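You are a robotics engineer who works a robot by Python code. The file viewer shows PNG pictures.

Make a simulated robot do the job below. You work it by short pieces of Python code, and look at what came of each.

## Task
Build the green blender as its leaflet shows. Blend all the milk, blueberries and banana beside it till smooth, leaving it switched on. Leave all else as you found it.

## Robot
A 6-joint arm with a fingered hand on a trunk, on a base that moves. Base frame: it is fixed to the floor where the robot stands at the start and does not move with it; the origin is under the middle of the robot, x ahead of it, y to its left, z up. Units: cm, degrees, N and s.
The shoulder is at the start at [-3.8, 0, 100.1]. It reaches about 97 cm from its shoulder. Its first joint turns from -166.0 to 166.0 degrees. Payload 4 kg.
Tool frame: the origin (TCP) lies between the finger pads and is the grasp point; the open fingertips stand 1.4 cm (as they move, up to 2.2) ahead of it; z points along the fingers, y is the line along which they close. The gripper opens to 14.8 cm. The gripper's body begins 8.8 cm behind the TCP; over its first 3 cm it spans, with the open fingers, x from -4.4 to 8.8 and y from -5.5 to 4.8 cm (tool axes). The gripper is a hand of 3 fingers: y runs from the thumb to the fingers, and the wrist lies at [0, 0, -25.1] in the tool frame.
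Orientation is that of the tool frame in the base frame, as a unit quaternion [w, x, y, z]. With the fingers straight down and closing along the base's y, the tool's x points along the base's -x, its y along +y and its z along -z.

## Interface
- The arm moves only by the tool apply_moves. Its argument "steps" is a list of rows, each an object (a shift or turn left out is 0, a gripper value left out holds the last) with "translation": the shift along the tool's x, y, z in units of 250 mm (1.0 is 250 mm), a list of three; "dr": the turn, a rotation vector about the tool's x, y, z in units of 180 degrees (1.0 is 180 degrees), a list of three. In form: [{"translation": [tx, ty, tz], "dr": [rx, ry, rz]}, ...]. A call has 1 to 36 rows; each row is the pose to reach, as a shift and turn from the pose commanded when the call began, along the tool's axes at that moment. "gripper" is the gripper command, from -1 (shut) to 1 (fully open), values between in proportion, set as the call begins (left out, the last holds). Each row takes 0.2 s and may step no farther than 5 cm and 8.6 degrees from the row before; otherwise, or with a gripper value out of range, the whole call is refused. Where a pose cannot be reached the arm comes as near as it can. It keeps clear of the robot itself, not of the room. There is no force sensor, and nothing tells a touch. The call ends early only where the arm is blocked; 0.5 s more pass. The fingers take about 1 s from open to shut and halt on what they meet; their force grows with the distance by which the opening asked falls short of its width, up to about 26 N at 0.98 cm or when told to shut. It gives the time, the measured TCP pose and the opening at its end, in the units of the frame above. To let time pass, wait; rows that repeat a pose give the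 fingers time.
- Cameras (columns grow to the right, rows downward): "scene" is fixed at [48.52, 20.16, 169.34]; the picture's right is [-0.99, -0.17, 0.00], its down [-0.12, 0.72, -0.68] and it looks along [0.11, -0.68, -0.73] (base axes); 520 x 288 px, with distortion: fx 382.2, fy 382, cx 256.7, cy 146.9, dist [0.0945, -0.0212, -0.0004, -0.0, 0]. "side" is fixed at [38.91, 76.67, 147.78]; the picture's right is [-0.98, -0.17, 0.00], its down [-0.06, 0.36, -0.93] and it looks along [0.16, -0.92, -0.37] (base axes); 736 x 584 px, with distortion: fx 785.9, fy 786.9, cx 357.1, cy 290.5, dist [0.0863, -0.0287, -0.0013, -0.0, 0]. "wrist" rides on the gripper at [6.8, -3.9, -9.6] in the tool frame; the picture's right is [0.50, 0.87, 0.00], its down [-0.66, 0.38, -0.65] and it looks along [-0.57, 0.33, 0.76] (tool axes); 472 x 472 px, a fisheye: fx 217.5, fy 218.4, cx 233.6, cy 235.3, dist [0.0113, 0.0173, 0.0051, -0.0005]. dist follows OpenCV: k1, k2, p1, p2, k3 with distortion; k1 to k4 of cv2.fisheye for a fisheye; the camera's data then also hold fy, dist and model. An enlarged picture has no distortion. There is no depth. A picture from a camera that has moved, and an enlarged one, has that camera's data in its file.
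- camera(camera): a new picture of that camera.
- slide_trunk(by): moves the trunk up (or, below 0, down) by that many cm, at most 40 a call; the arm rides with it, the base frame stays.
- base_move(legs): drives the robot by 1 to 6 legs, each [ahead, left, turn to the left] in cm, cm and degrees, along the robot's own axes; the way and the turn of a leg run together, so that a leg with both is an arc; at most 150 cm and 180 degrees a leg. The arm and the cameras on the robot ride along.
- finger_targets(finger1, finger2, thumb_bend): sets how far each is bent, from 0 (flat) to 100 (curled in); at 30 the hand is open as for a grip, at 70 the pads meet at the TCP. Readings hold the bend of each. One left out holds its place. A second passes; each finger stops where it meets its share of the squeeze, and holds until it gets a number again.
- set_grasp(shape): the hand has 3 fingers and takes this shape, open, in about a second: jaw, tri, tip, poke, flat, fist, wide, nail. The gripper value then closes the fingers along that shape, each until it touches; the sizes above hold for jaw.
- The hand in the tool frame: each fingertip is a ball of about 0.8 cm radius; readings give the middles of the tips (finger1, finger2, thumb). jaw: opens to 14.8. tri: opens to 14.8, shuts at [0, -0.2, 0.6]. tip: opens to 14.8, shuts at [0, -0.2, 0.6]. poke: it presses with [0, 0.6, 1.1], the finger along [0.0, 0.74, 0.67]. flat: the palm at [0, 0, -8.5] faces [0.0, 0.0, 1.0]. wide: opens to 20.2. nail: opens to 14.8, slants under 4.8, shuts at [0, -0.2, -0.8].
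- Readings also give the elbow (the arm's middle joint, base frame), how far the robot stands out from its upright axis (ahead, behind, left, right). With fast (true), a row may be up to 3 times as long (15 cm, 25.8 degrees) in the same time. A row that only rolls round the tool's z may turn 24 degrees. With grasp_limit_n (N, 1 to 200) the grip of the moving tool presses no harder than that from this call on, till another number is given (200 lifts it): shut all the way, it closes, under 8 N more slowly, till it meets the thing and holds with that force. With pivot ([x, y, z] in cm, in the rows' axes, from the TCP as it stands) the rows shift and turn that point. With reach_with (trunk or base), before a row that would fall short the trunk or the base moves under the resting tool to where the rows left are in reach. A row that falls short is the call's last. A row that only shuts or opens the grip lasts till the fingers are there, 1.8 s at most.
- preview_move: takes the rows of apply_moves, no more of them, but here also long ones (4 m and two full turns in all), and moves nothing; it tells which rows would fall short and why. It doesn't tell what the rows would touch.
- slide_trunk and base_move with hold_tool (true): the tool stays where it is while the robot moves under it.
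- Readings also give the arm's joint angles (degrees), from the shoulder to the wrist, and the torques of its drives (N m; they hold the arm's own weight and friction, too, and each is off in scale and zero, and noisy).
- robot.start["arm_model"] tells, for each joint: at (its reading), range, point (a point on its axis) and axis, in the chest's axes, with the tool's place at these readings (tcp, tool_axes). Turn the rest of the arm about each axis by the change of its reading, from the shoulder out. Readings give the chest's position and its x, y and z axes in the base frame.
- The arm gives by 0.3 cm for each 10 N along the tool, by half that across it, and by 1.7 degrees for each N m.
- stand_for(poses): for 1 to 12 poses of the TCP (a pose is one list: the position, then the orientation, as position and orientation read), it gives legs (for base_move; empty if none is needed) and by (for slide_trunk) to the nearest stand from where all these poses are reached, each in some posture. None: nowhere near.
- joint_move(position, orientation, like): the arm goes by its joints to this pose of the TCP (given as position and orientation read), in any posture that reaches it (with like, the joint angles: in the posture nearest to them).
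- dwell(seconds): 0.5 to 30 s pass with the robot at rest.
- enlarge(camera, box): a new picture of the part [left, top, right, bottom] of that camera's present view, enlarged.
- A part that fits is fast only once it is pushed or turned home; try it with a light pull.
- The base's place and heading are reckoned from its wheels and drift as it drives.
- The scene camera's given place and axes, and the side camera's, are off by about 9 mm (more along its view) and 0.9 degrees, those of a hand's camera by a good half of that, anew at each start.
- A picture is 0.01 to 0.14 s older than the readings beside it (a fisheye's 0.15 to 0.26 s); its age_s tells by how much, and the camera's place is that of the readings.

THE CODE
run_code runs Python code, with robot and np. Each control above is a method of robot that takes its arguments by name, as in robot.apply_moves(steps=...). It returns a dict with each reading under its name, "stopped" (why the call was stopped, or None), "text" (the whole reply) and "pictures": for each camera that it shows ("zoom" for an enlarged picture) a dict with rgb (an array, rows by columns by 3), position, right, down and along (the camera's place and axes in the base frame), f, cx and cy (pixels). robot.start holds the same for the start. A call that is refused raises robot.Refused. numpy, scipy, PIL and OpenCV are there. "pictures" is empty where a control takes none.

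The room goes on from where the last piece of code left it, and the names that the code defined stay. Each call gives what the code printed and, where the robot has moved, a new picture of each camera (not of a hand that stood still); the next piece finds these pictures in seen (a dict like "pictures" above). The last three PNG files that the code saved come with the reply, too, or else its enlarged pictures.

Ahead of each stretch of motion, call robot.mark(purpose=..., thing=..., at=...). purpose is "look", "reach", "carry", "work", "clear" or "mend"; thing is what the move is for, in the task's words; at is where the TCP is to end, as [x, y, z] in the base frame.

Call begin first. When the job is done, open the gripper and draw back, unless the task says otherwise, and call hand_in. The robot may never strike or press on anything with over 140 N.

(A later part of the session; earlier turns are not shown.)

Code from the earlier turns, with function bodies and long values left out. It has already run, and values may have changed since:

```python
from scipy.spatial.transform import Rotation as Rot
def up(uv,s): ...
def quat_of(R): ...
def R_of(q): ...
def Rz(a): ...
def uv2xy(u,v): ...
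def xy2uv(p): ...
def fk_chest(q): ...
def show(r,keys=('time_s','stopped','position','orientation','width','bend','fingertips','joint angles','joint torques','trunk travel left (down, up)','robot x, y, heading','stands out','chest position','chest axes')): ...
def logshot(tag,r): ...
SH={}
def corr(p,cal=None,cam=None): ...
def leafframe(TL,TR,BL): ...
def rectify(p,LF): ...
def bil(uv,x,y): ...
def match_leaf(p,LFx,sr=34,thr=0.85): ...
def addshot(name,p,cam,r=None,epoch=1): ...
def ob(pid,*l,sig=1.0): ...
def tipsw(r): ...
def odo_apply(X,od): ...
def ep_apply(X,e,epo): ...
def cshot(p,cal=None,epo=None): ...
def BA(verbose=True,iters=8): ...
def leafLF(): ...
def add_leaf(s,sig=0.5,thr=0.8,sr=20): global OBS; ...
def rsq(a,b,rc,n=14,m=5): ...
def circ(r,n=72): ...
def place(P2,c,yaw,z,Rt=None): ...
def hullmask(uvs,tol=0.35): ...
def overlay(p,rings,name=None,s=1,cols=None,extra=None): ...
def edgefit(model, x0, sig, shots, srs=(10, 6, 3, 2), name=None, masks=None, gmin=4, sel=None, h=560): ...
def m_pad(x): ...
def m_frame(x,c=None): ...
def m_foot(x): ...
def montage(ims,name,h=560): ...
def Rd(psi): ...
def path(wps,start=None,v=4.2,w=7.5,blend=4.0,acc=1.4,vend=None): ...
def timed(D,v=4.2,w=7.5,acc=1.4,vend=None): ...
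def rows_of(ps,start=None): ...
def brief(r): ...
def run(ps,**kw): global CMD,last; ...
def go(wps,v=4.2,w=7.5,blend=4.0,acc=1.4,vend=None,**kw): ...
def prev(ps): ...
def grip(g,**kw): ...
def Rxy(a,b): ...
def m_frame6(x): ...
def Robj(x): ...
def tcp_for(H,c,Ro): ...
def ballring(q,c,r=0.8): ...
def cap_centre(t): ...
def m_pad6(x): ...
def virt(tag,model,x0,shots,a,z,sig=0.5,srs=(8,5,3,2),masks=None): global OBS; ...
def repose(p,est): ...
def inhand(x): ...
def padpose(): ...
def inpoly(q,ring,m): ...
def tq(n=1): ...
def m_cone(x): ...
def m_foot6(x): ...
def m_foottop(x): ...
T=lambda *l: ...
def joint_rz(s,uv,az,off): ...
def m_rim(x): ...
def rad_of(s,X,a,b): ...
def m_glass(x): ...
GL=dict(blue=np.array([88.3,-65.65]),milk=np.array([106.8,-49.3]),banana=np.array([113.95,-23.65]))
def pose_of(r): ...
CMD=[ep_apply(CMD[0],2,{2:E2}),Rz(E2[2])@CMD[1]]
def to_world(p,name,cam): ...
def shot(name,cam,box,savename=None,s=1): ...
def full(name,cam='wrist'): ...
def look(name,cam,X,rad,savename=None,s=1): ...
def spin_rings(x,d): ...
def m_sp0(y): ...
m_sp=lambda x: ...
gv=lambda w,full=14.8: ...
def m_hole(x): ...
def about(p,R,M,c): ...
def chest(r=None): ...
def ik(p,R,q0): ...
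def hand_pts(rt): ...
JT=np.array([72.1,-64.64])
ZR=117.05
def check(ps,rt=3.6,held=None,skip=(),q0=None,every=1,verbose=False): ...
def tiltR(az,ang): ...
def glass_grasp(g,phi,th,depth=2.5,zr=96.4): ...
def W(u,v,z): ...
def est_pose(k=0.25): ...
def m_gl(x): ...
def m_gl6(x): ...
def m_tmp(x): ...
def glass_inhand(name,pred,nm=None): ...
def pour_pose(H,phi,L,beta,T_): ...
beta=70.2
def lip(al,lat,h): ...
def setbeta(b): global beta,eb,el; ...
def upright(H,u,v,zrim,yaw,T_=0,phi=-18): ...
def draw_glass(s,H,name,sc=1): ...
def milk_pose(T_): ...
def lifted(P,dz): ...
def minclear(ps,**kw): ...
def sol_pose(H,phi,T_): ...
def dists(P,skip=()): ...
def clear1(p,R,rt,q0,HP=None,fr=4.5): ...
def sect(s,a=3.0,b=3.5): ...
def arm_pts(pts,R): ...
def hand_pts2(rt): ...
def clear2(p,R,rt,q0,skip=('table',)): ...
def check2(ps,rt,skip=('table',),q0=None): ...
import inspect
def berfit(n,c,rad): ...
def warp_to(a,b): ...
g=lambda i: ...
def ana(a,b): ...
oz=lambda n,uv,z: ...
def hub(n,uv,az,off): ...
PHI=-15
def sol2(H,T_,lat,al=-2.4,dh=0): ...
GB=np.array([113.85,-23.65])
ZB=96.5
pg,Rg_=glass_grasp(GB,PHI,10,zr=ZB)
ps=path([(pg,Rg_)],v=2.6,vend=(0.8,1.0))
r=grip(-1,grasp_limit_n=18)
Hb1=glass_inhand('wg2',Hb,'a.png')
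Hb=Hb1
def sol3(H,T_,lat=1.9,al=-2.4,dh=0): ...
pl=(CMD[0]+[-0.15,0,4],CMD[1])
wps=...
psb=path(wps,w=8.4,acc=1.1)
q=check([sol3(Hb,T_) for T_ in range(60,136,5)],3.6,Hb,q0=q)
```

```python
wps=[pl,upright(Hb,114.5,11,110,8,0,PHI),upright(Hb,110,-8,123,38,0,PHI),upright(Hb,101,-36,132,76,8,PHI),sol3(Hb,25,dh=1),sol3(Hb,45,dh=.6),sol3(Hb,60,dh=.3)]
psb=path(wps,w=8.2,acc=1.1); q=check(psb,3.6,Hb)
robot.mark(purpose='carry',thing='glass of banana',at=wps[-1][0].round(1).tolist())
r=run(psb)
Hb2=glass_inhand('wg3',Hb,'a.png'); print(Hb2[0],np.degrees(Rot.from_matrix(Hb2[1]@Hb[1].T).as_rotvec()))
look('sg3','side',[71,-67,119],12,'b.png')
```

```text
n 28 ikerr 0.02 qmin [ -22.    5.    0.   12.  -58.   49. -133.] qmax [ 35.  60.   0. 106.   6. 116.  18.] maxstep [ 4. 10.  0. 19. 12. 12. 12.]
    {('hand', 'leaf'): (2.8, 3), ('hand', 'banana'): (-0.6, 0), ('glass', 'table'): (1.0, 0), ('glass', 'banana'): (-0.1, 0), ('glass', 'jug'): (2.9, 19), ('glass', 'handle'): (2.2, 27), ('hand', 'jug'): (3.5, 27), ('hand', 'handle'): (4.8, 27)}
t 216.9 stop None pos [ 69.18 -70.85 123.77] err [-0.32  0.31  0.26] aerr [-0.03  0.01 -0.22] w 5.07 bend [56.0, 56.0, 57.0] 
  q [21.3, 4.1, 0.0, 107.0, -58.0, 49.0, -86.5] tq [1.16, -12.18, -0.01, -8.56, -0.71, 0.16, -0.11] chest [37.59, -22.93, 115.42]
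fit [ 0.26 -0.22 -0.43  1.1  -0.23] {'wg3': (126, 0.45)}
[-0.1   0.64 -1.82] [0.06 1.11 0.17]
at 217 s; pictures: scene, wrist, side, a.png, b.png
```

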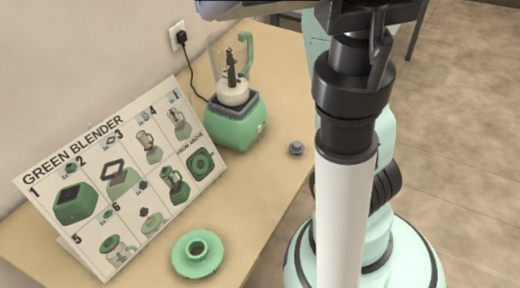

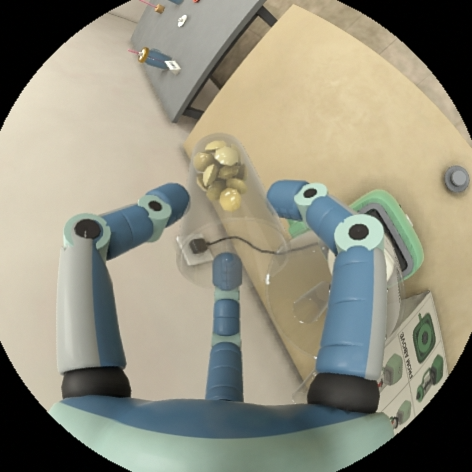

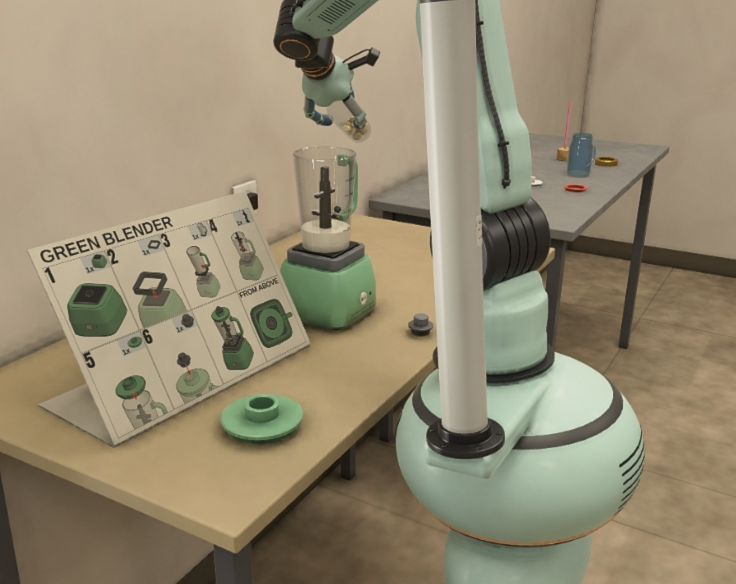

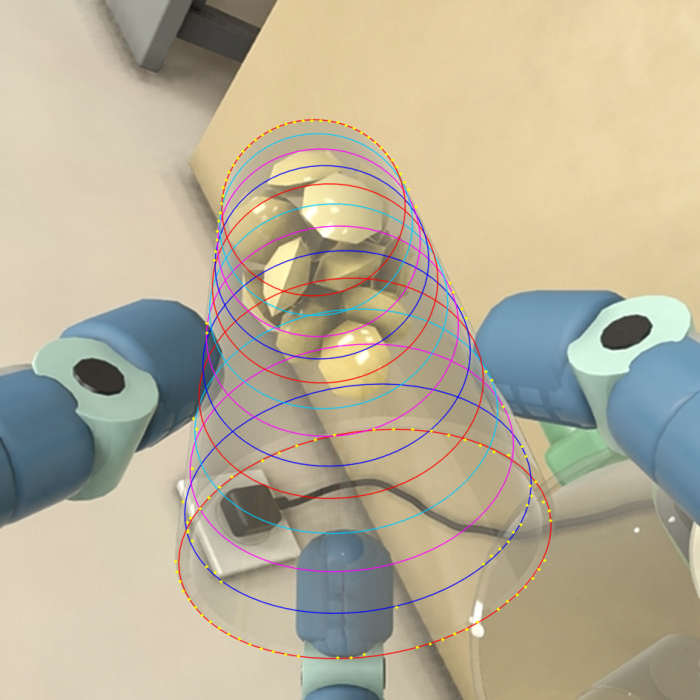

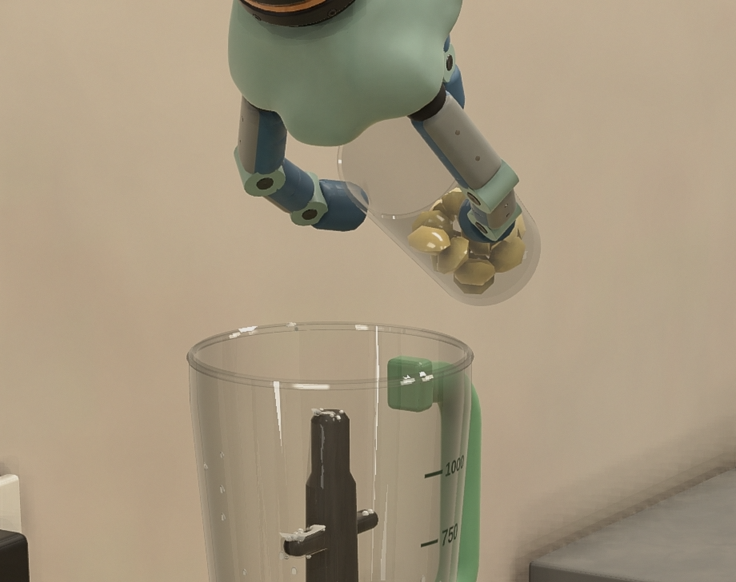

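```python
p,R=CMD; c=p+R@Hb[0]; Rg=R@Hb[1]
rings=[circ(2.87)@Rg[:,:2].T+c if circ(2.87).shape[1]==2 else circ(2.87)@Rg.T+c, np.c_[circ(5.7)[:,:2]+JT,np.full(len(circ(5.7)),ZR)]]
montage([overlay(SH['sg3'],rings,s=1)],'c.png',h=584)
Ts=[64,70,76,81,85,88,90.5,92.5,94,95.5,97,98.5,100]
ps=[sol3(Hb,T_) for T_ in Ts]; check(ps,3.6,Hb); print(prev(ps))
```

```text
n 13 ikerr 0.00 qmin [  10.    5.    0.  110. -108.   49.  -78.] qmax [ 20.  15.   0. 126. -66.  79. -32.] maxstep [ 2.  1.  0.  4. 11.  4. 11.]
    {('hand', 'jug'): (0.6, 11), ('hand', 'handle'): (3.1, 5), ('glass', 'jug'): (1.9, 5), ('glass', 'handle'): (2.0, 0), ('hand', 'spindle'): (4.6, 10)}
every row is in reach
fingertips at the last pose, as now bent (base frame): [[66.7, -68.2, 121.3], [72.4, -69.3, 121.4], [69.6, -68.6, 126.2]]
None
at 217 s; pictures: scene, wrist, side, c.png
```

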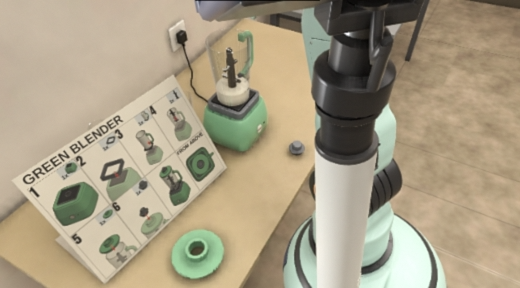

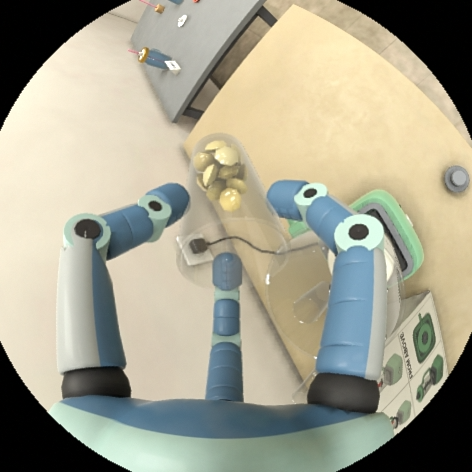

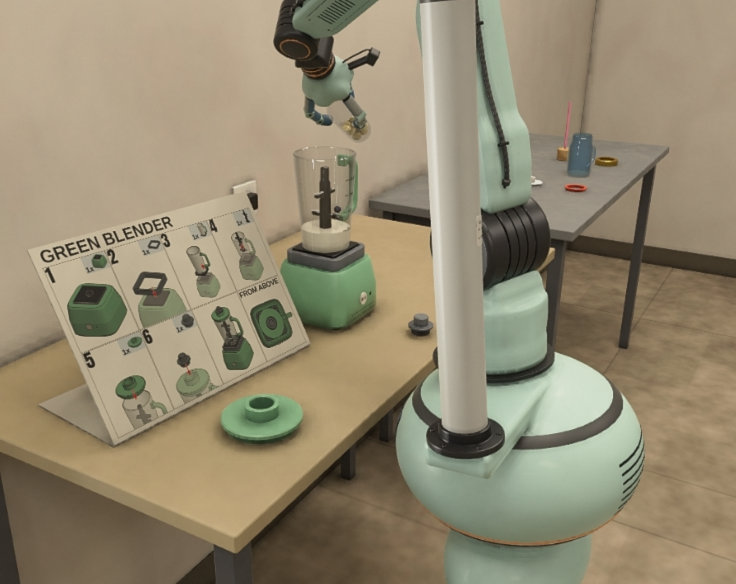

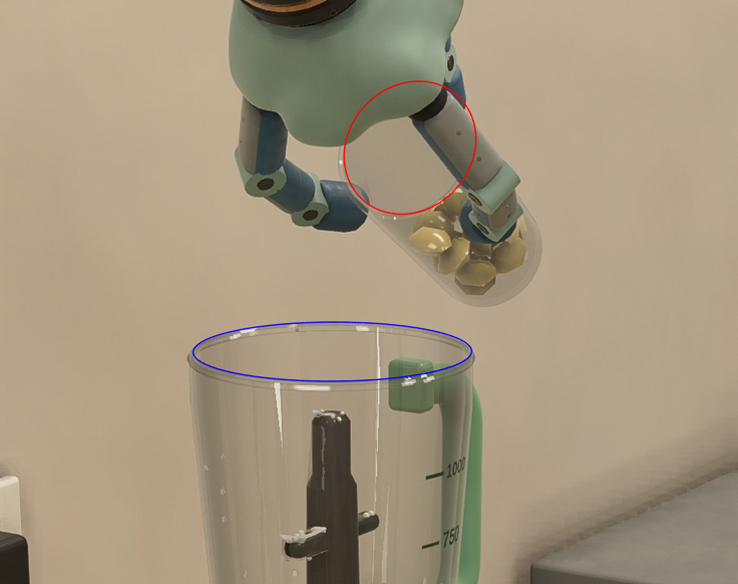

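```python
Ts=[64,70,76,81,85,88,90.5,92.5,94,95.5,97,98.3,99.6,100.8,102]
ps=[sol3(Hb,T_,lat=1.8,dh=0.25) for T_ in Ts]
robot.mark(purpose='work',thing='banana',at=ps[-1][0].round(1).tolist())
r=run(ps)
shot('wg4','wrist',[130,100,400,370],'a.png'); look('sg4','side',[71,-67,113],15,'b.png')
```

```text
t 220.5 stop None pos [ 69.57 -68.11 123.62] err [-0.12  0.18  0.27] aerr [-0.27 -0.05  0.12] w 5.03 bend [56.0, 56.0, 57.0] 
  q [9.9, 14.7, 0.0, 126.4, -108.8, 81.1, -30.9] tq [0.74, -13.73, -0.07, -5.98, -0.72, 1.22, -0.05] chest [37.59, -22.92, 115.42]
at 221 s; pictures: scene, wrist, side, a.png, b.png
```

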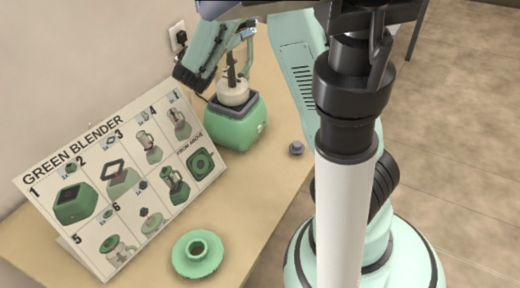

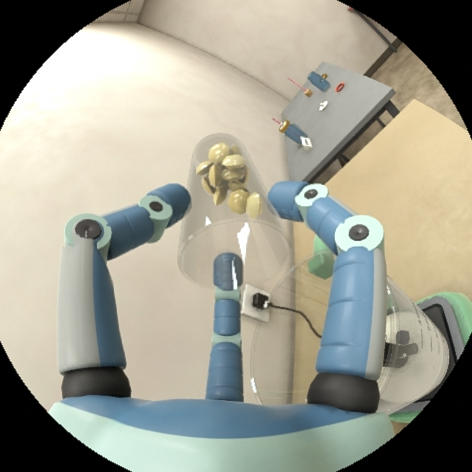

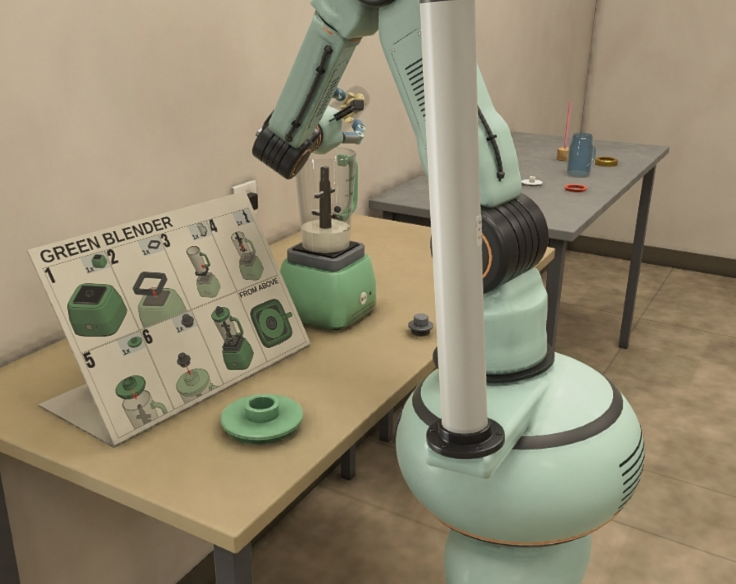

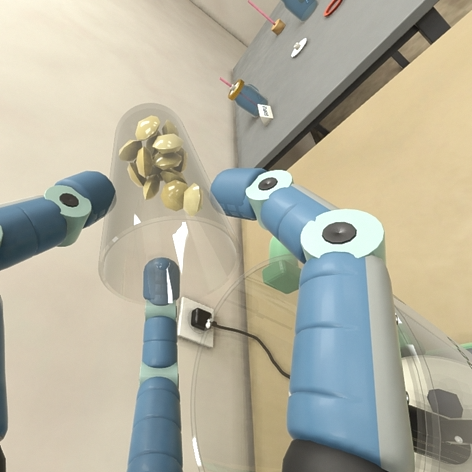

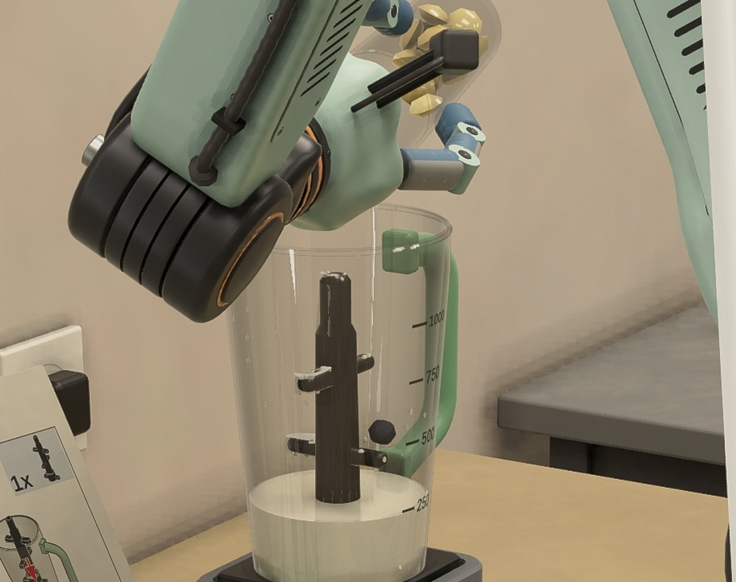

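```python
HP=hand_pts(3.6)
def minh(H,T_,al,lat,cl=0.8):
    for h in np.arange(1,14,0.1):
        p,R=pour_pose(H,PHI,lip(al,lat,h),beta,T_)
        P=np.c_[HP[:,:3]@R.T+p,HP[:,3]]; D=dists(P)
        if min(D['jug'],D['handle'],D['spindle'])>=cl: return round(h,1)
for al,lat in ((-2.3,1.8),(-2.8,1.5),(-3.3,1.2)):
    print(al,lat,[(T_,minh(Hb,T_,al,lat)) for T_ in (102,106,110,114,118,122,126,130,135)])
```

```text
-2.3 1.8 [(102, np.float64(2.9)), (106, np.float64(3.5)), (110, np.float64(4.0)), (114, np.float64(4.5)), (118, np.float64(5.1)), (122, np.float64(5.8)), (126, np.float64(6.4)), (130, np.float64(6.9)), (135, np.float64(7.5))]
-2.8 1.5 [(102, np.float64(2.9)), (106, np.float64(3.4)), (110, np.float64(3.9)), (114, np.float64(4.6)), (118, np.float64(5.2)), (122, np.float64(5.8)), (126, np.float64(6.4)), (130, np.float64(6.9)), (135, np.float64(7.7))]
-3.3 1.2 [(102, np.float64(2.7)), (106, np.float64(3.4)), (110, np.float64(4.0)), (114, np.float64(4.6)), (118, np.float64(5.2)), (122, np.float64(5.8)), (126, np.float64(6.2)), (130, np.float64(6.9)), (135, np.float64(7.8))]
at 221 s; pictures: none, as the robot has not moved
```

```python
def sol4(H,T_):
    return pour_pose(H,PHI,lip(np.interp(T_,[102,108],[-2.35,-3.0]),np.interp(T_,[102,108],[1.8,1.4]),np.interp(T_,[102,106,110,114,118,122,126,130,135],[2.95,3.5,4.0,4.6,5.2,5.8,6.4,6.95,7.7])),beta,T_)
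ps=[sol4(Hb,T_) for T_ in np.arange(103,116.1,1.0)]; check(ps,3.6,Hb)
robot.mark(purpose='work',thing='banana',at=ps[-1][0].round(1).tolist())
r=run(ps)
shot('wg5','wrist',[130,100,400,370],'a.png'); look('sg5','side',[71,-67,113],15,'b.png')
```

```text
n 14 ikerr 0.00 qmin [  10.   16.    0.  125. -116.   82.  -31.] qmax [  11.   21.    0.  126. -109.   95.  -26.] maxstep [0. 0. 0. 0. 1. 1. 0.]
    {('hand', 'jug'): (0.8, 11), ('hand', 'handle'): (4.8, 0), ('glass', 'jug'): (3.6, 0), ('glass', 'handle'): (4.6, 0), ('hand', 'spindle'): (4.8, 13)}
t 224.3 stop None pos [ 69.81 -67.86 125.98] err [-0.31  0.3   0.39] aerr [-0.31  0.06 -0.24] w 5.03 bend [56.0, 56.0, 57.0] 
  q [10.8, 20.5, 0.0, 125.9, -116.1, 95.3, -25.7] tq [0.75, -14.87, -0.09, -5.74, -0.56, 1.1, -0.04] chest [37.59, -22.92, 115.42]
at 225 s; pictures: scene, wrist, side, a.png, b.png
```

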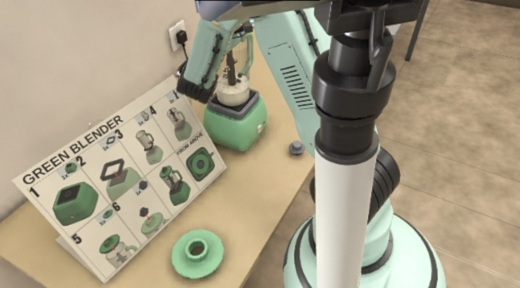

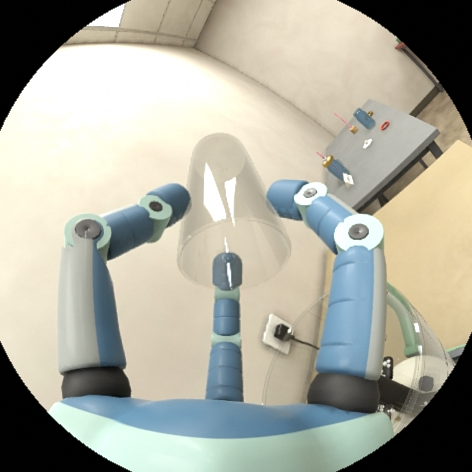

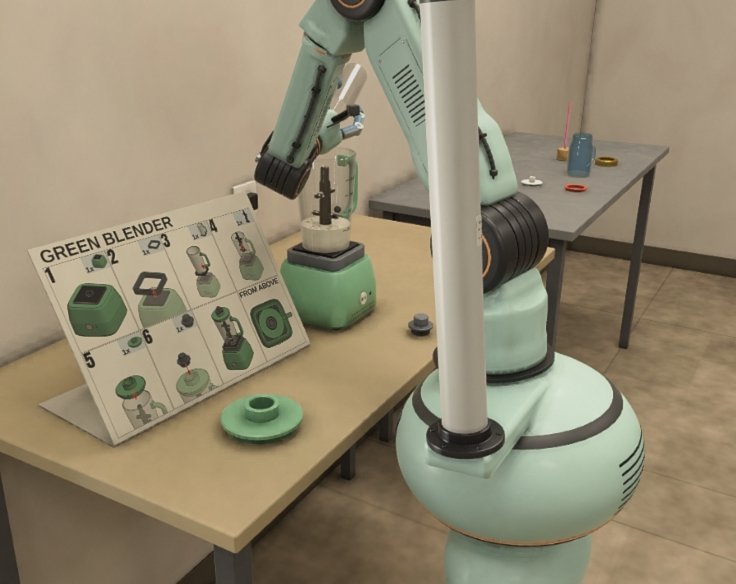

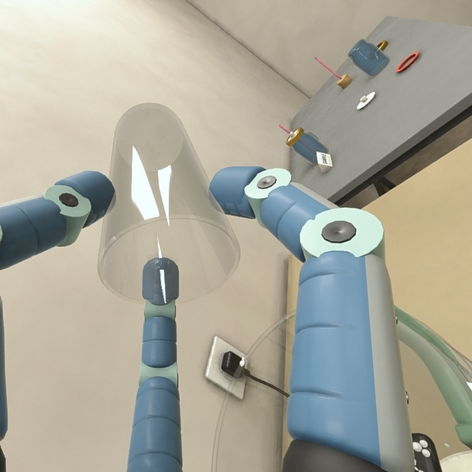

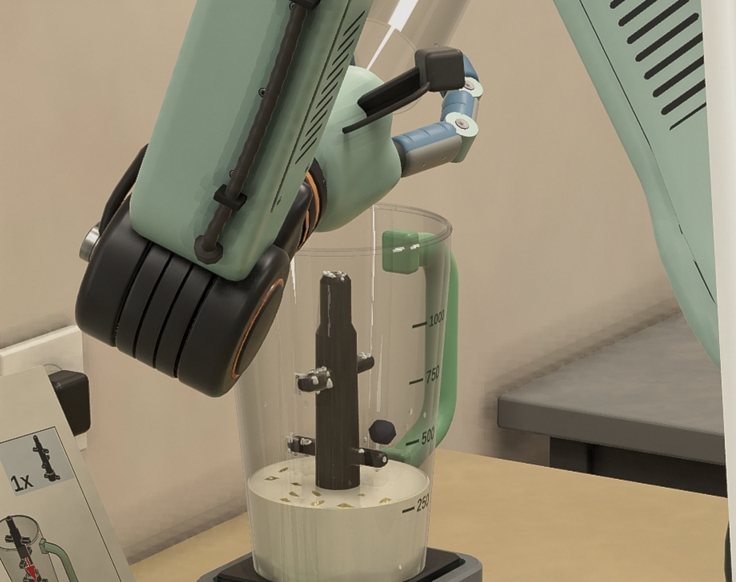

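```python
Hb3=glass_inhand('wg6',Hb,'c.png'); print(Hb3[0],np.degrees(Rot.from_matrix(Hb3[1]@Hb[1].T).as_rotvec()))
shot('sdt','side',[230,170,480,400],'a.png'); shot('sct','scene',[130,20,350,200],'b.png')
```

```text
fit [ 0.38 -0.21 -0.21  0.96 -0.14] {'wg6': (116, 0.52)}
[-0.06  0.78 -2.03] [0.12 0.96 0.15]
at 227 s; pictures: c.png, a.png, b.png
```

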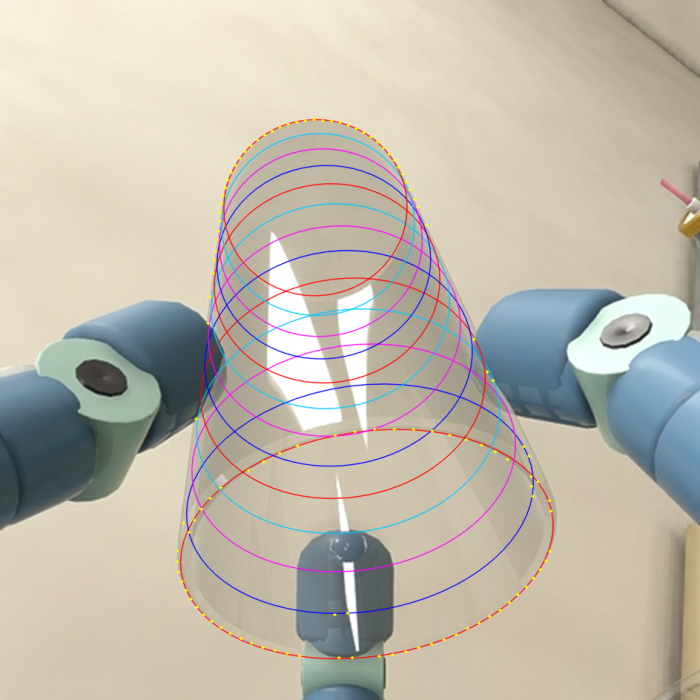

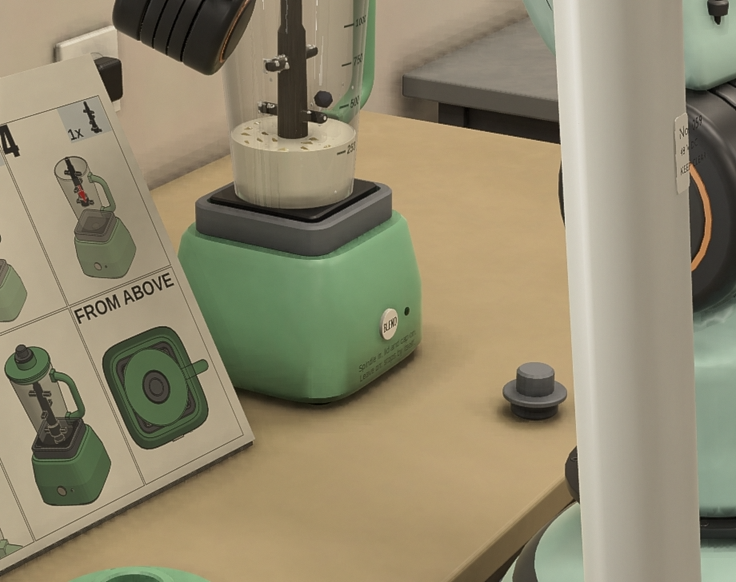

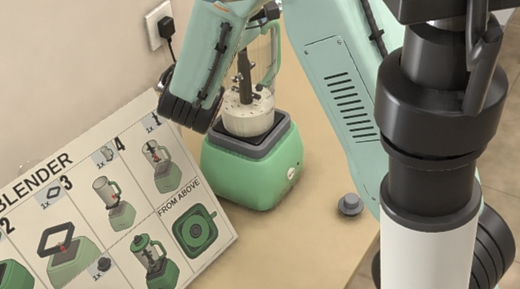

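```python
wps=[sol3(Hb,102,lat=1.5,dh=0.9),sol3(Hb,88,lat=1.3,dh=1.4),sol3(Hb,60,dh=1.5),sol3(Hb,28,dh=1.5),upright(Hb,100,-35,131.5,76,8,PHI),upright(Hb,109,-8,122.5,38,0,PHI),upright(Hb,114.4,11.5,110,8,0,PHI),(pg+[-0.1,0,4],Rg_),(pg+[0,0,0.15],Rg_)]
psb=path(wps,w=8.4,acc=1.2,vend=(0.5,0.8)); q=check(psb,3.6,Hb); check2(psb,3.6); print(prev(psb[:36]))
```

```text
n 35 ikerr 0.00 qmin [ -22.    4.    0.   33. -115.   50. -130.] qmax [ 33.  60.   0. 125.   6. 105.  18.] maxstep [ 4.  6.  0. 12. 15. 11. 16.]
    {('hand', 'jug'): (0.9, 0), ('hand', 'spindle'): (5.0, 0), ('glass', 'jug'): (2.3, 13), ('glass', 'handle'): (3.3, 11), ('hand', 'handle'): (4.8, 4), ('glass', 'leaf'): (4.0, 20), ('hand', 'leaf'): (2.9, 29), ('glass', 'banana'): (-0.1, 29), ('hand', 'banana'): (-0.6, 32), ('glass', 'table'): (0.5, 34), ('arm', 'leaf'): (4.9, 34)}
35 {'h_jug': (0.9, 0), 'h_leaf': (2.9, 29), 'h_banana': (-0.6, 32), 'a_leaf': (3.8, 34)} [ -22.    4.    0.   33. -115.   50. -130.] [ 33.  60.   0. 125.   6. 105.  18.]
every row is in reach
fingertips at the last pose, as now bent (base frame): [[116.3, -21.2, 94.5], [114.8, -26.8, 94.5], [111.1, -22.8, 93.7]]
None
at 227 s; pictures: scene, wrist, side
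```

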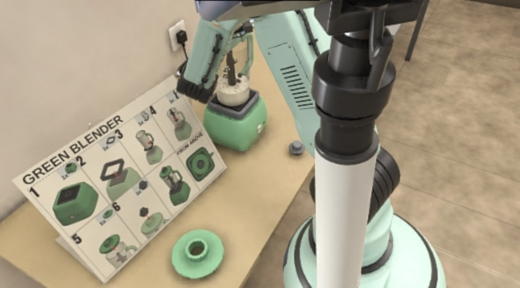

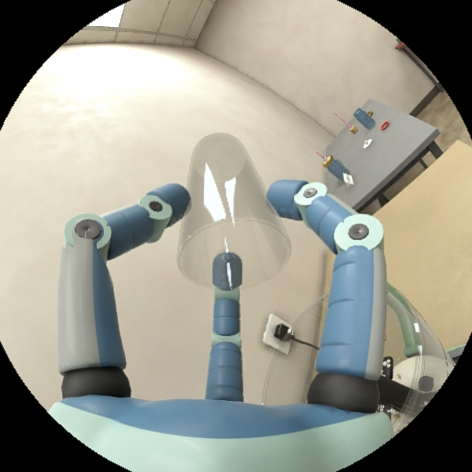

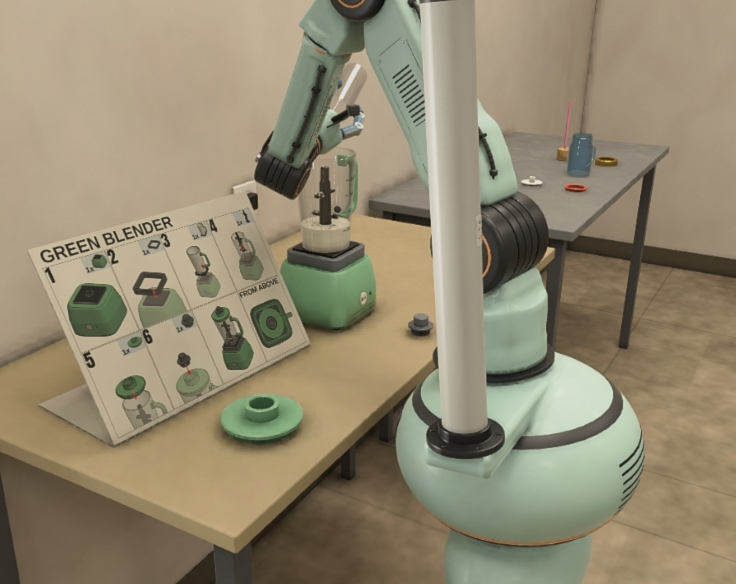

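```python
wps[-1]=(pg+[0,0,0.0],Rg_)
psb=path(wps,w=8.4,acc=1.2,vend=(0.5,0.8))
robot.mark(purpose='carry',thing='empty banana glass',at=pg.round(1).tolist())
r=run(psb)
shot('wg7','wrist',[150,110,310,300])
montage([SH['wg2']['rgb'],SH['wg7']['rgb'],ana(SH['wg2']['rgb'],SH['wg7']['rgb'])],'a.png',h=520)
```

```text
t 234.2 stop None pos [113.5  -23.81  94.56] err [-0.25 -0.18 -0.03] aerr [-0.24 -0.04 -0.07] w 4.98 bend [56.0, 57.0, 57.0] 
  q [-21.8, 59.3, 0.0, 45.6, -5.9, 60.2, 18.8] tq [-0.85, -25.74, -0.09, -7.76, -0.01, -0.06, -0.06] chest [37.59, -22.92, 115.42]
at 234 s; pictures: scene, wrist, side, a.png
```

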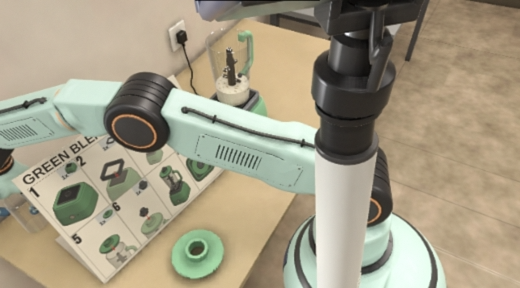

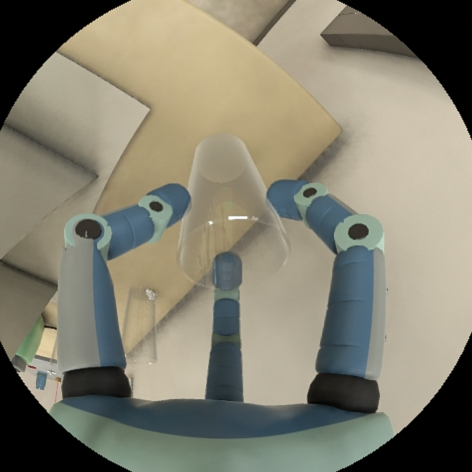

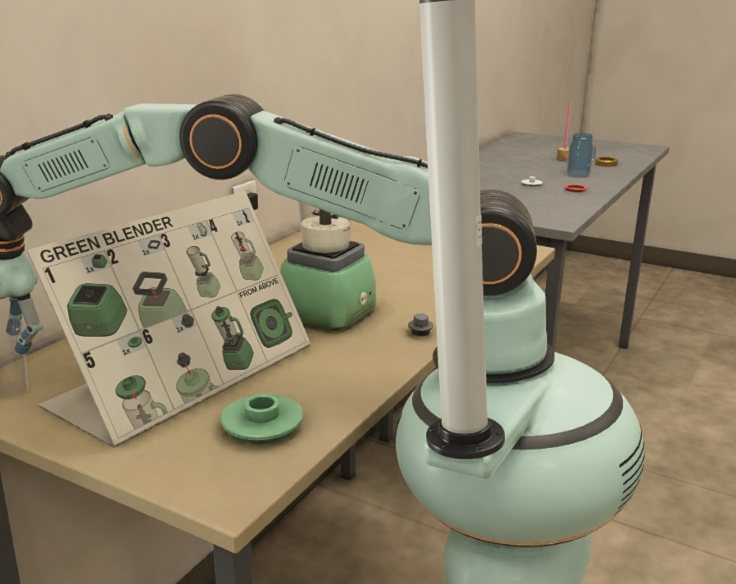

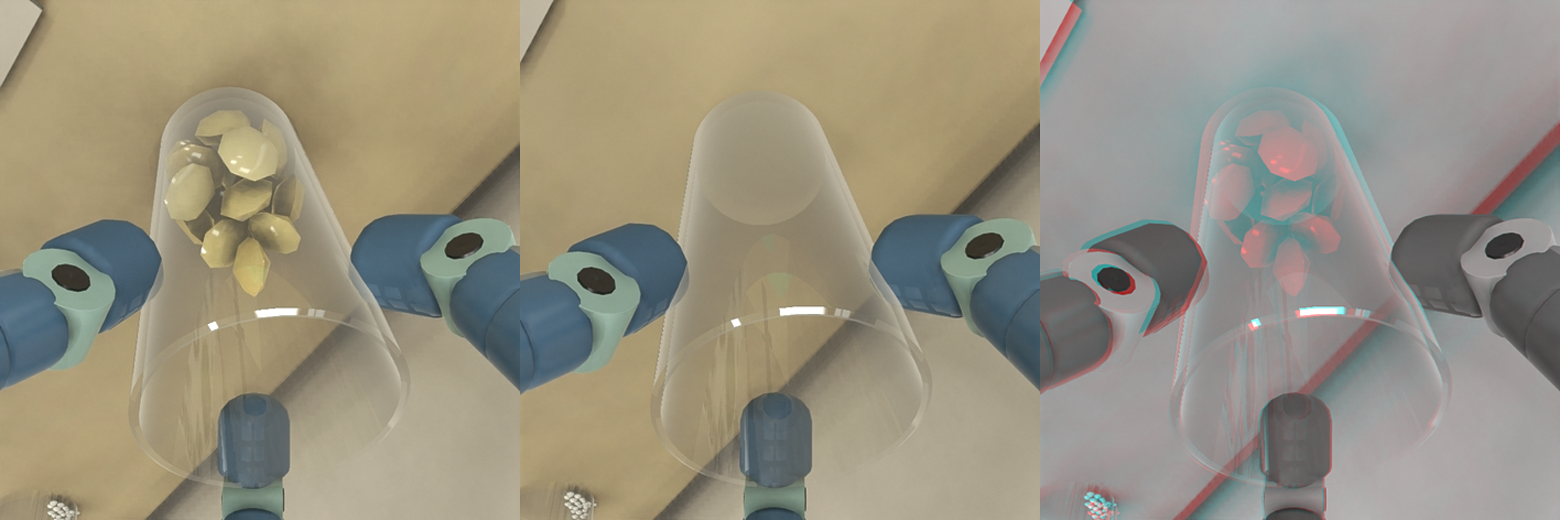

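```python
look('s_lid','side',[72.1,-21.4,87],7.5); look('c_lid','scene',[72.1,-21.4,87],8)
montage([SH['s_lid']['rgb'],SH['c_lid']['rgb']],'a.png',h=600)
montage([SH[n]['rgb'] for n in('w12_lid','w10_lid','w2_lid','w1_lid')],'b.png',h=390)
look('s_cap','side',[52.4,-58.6,86.5],4.5); look('c_cap','scene',[52.4,-58.6,86.5],5)
montage([SH[n]['rgb'] for n in('s_cap','w7_cap','w9_cap','w10_cap')],'c.png',h=390)
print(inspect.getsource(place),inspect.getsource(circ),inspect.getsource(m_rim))
```

```text
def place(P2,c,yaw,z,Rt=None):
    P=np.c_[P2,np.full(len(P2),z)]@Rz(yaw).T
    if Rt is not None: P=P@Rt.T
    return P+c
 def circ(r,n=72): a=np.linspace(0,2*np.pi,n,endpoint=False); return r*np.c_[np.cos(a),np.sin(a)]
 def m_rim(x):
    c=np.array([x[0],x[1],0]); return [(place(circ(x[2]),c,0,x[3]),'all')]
at 234 s; pictures: a.png, b.png, c.png
```

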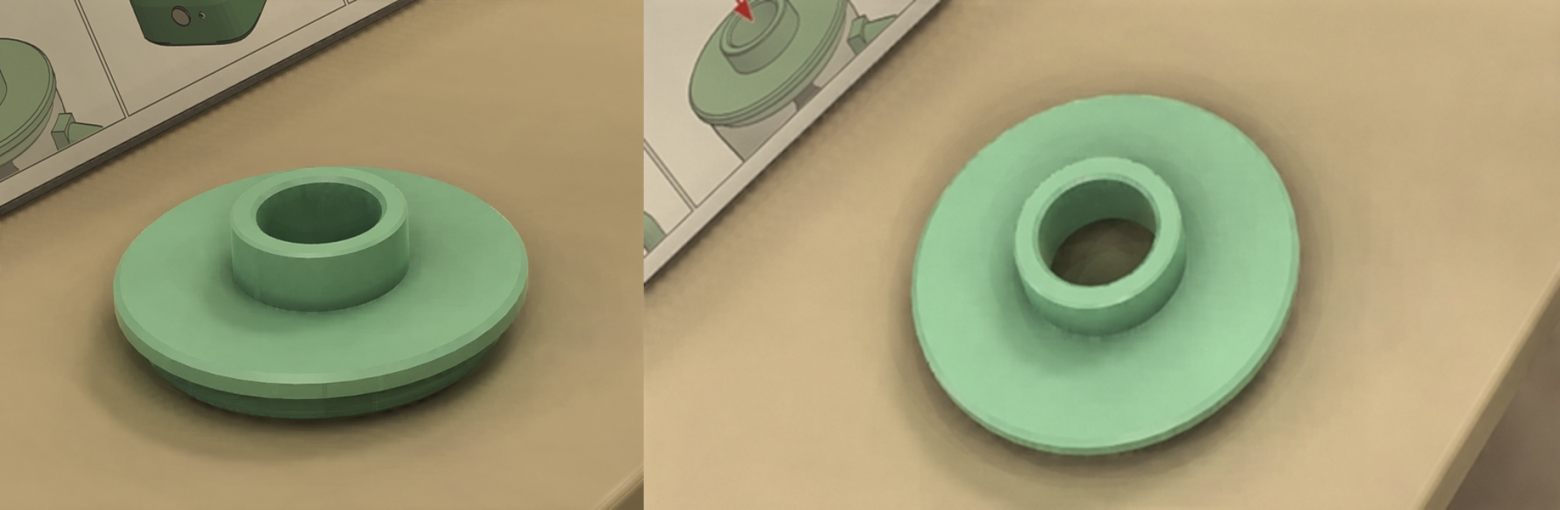

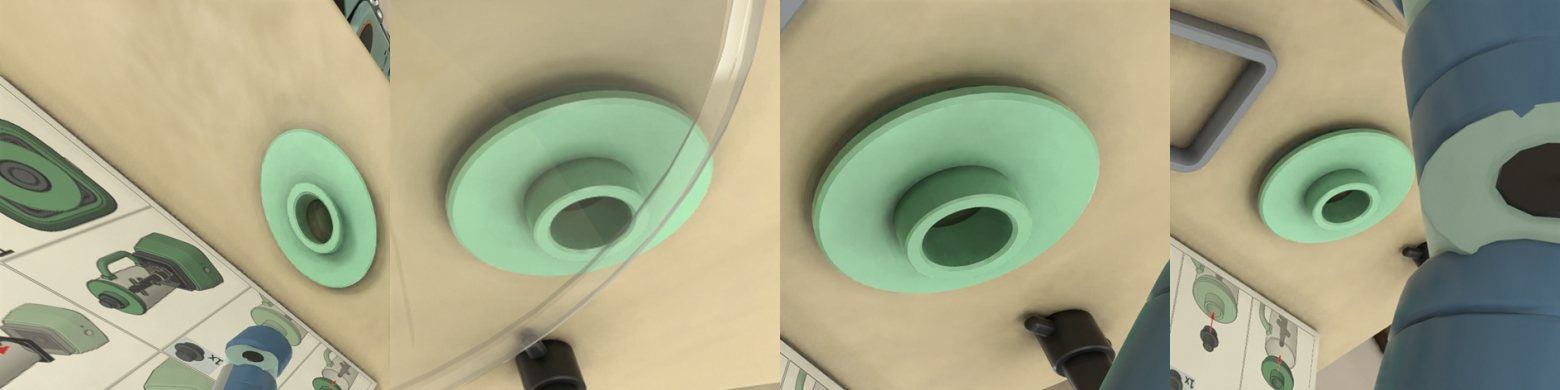

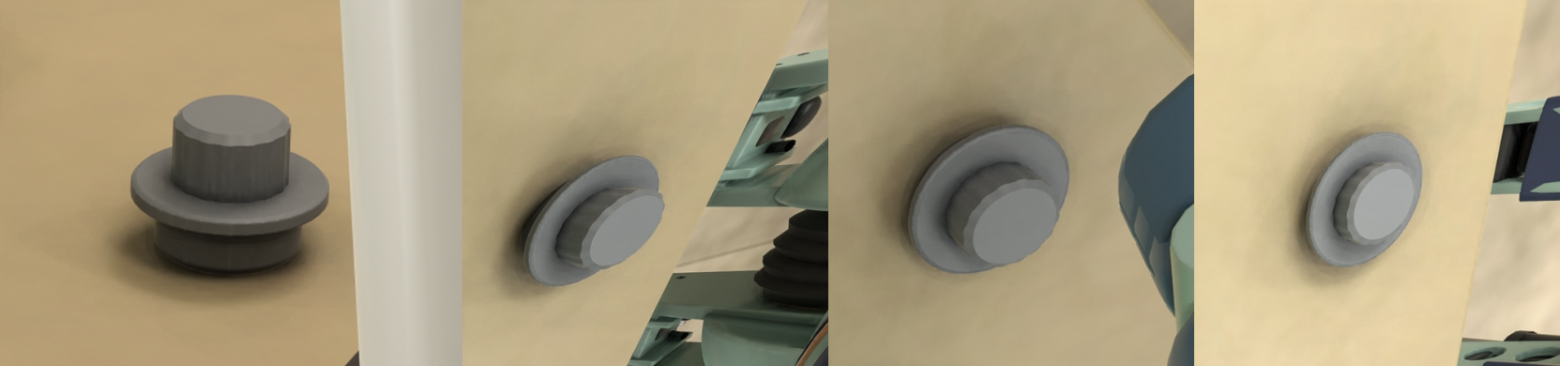

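```python
def m_lid_full(x):
    # cx,cy,ztop, Rdisc, rplug, rboss, rhole, hboss, tdisc, dplug
    c=np.array(x[:3]); Rd_,rp,rb,rh,hb,td,dp=x[3:10]
    return [(place(circ(rh),c,0,0),'all'),(place(circ(rb),c,0,-0.15),'hull2'),(place(circ(rb),c,0,-hb/2),'hull2'),(place(circ(rb),c,0,-hb),'hull2'),
            (place(circ(Rd_),c,0,-hb-0.15),'hull1'),(place(circ(Rd_),c,0,-hb-td),'hull1'),(place(circ(rp),c,0,-hb-td-dp),'hull1')]
xl=edgefit(m_lid_full,[72.1,-21.4,88.8,5.9,5.2,2.5,1.8,1.95,.65,1.3],[1,1,.5,.3,.15,.3,.3,.3,.2,.3],['s_lid','c_lid'],srs=(14,9,6,4,3),gmin=2,name='a.png',h=600)
def m_cap_full(x):
    c=np.array(x[:3]); Rf,rp,rk,hk,tf,dp=x[3:9]
    return [(place(circ(rk),c,0,-0.15),'hull2'),(place(circ(rk),c,0,-hk/2),'hull2'),(place(circ(rk),c,0,-hk),'hull2'),
            (place(circ(Rf),c,0,-hk-0.08),'hull1'),(place(circ(Rf),c,0,-hk-tf),'hull1'),(place(circ(rp),c,0,-hk-tf-dp*.75),'hull1'),(place(circ(rp),c,0,-hk-tf-dp),'hull1')]
xc=edgefit(m_cap_full,[52.3,-58.6,88.3,2.3,1.75,1.35,1.8,.35,1.3],[1,1,.5,.3,.2,.3,.3,.2,.3],['s_cap','c_cap'],srs=(24,16,9,6,4),gmin=1.5,name='b.png',h=600)
```

```text
fit [ 72.08 -21.29  88.47   6.11   5.73   2.62   1.84   1.76   0.21   0.76] {'s_lid': (199, 0.5), 'c_lid': (247, 0.27)}
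fit [ 52.48 -59.22  88.04   2.41   1.85   1.43   1.74   0.42   1.39] {'s_cap': (134, 0.63), 'c_cap': (97, 1.35)}
at 234 s; pictures: a.png, b.png
```

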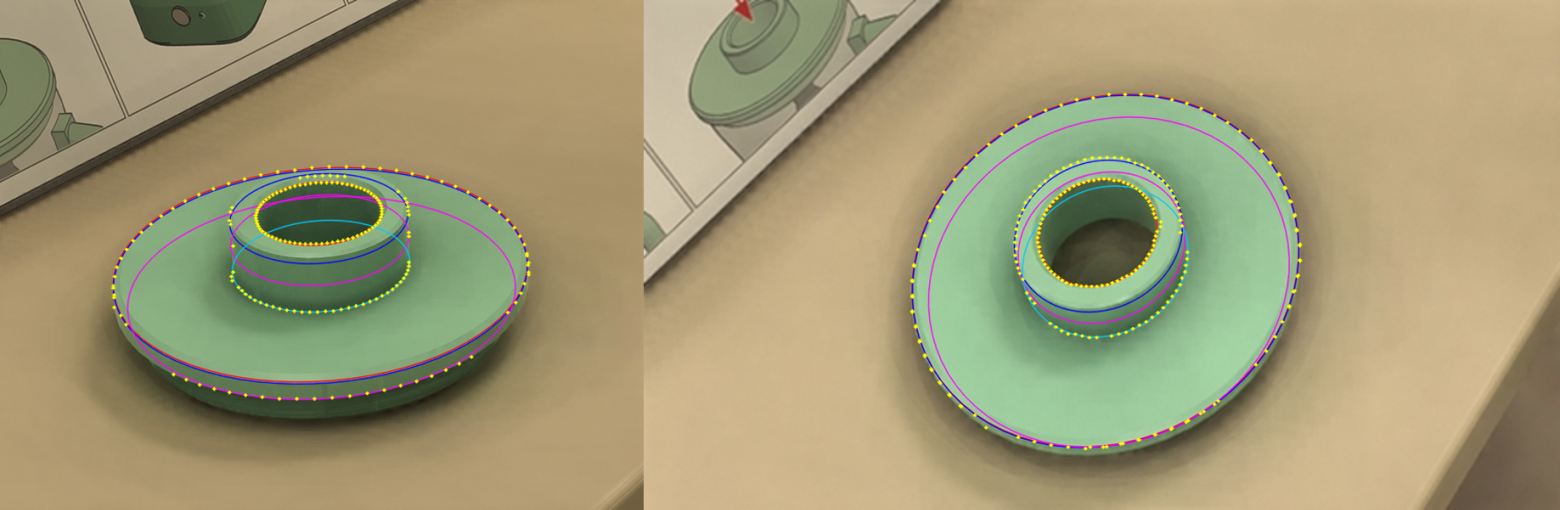

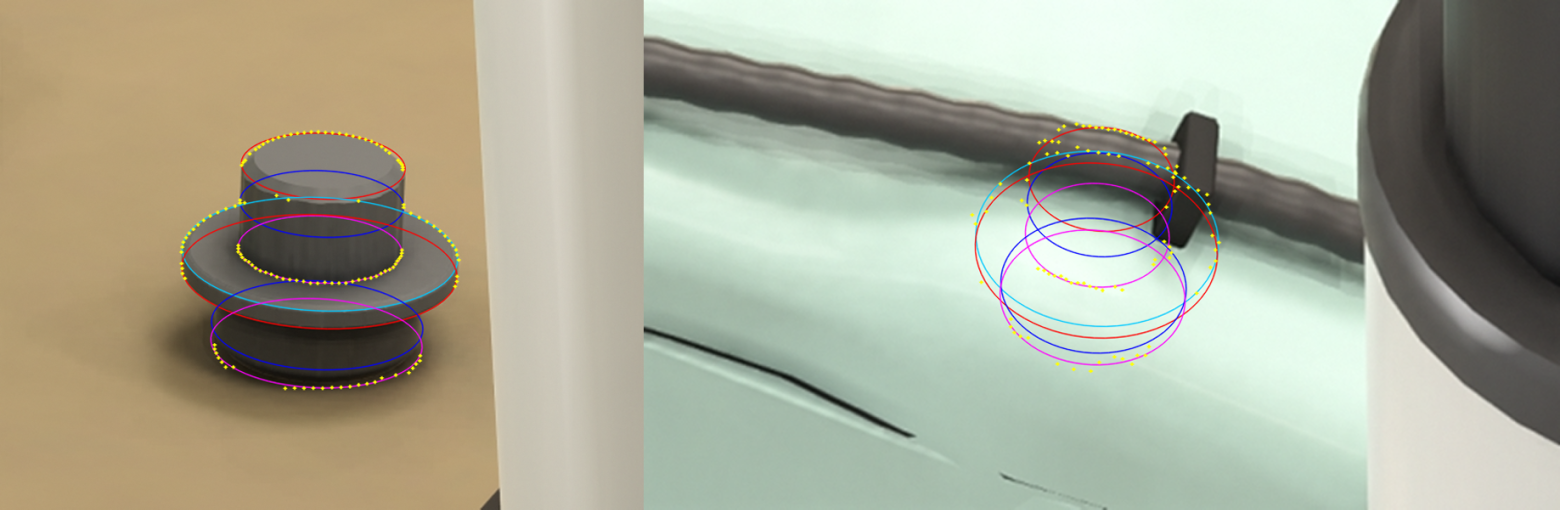

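```python
xl=edgefit(m_lid_full,[72.08,-21.29,88.47,6.11,5.35,2.62,1.84,1.76,.66,1.25],[.2,.2,.1,.05,.15,.05,.05,.05,.02,.1],['s_lid','c_lid'],srs=(5,4,3),gmin=1.5,name='a.png',h=600)
LID=xl[:3].copy()
Rl=Rd(-105); plid=np.array([LID[0],LID[1],LID[2]+0.05])
start=(pg+[0,0,-0.15],Rg_)
wps=[(pg-Rg_[:,2]*3+[0,0,3.5],Rg_),(W(112,14,114.5),tiltR(165,11)@Rl),(W(98,10,118.5),tiltR(165,4)@Rl),(W(80,5.5,106),Rl),(plid+[0,0,5.5],Rl)]
psb=path(wps,start=start); check2(psb,5.3); print(prev(psb))
```

```text
fit [ 72.09 -21.29  88.47   6.1    5.37   2.62   1.84   1.76   0.72   1.12] {'s_lid': (203, 0.45), 'c_lid': (218, 0.28)}
20 {'h_banana': (1.1, 0), 'a_leaf': (3.9, 0), 'h_leaf': (1.1, 6)} [-26.   4.   0.  44.  -6.  23.  17.] [-22.  59.   0. 139.  -3.  75.  26.]
every row is in reach
fingertips at the last pose, as now bent (base frame): [[74.6, -18.8, 93.5], [73.1, -24.3, 93.5], [69.3, -20.4, 93.6]]
None
at 234 s; pictures: scene, wrist, side, a.png
```

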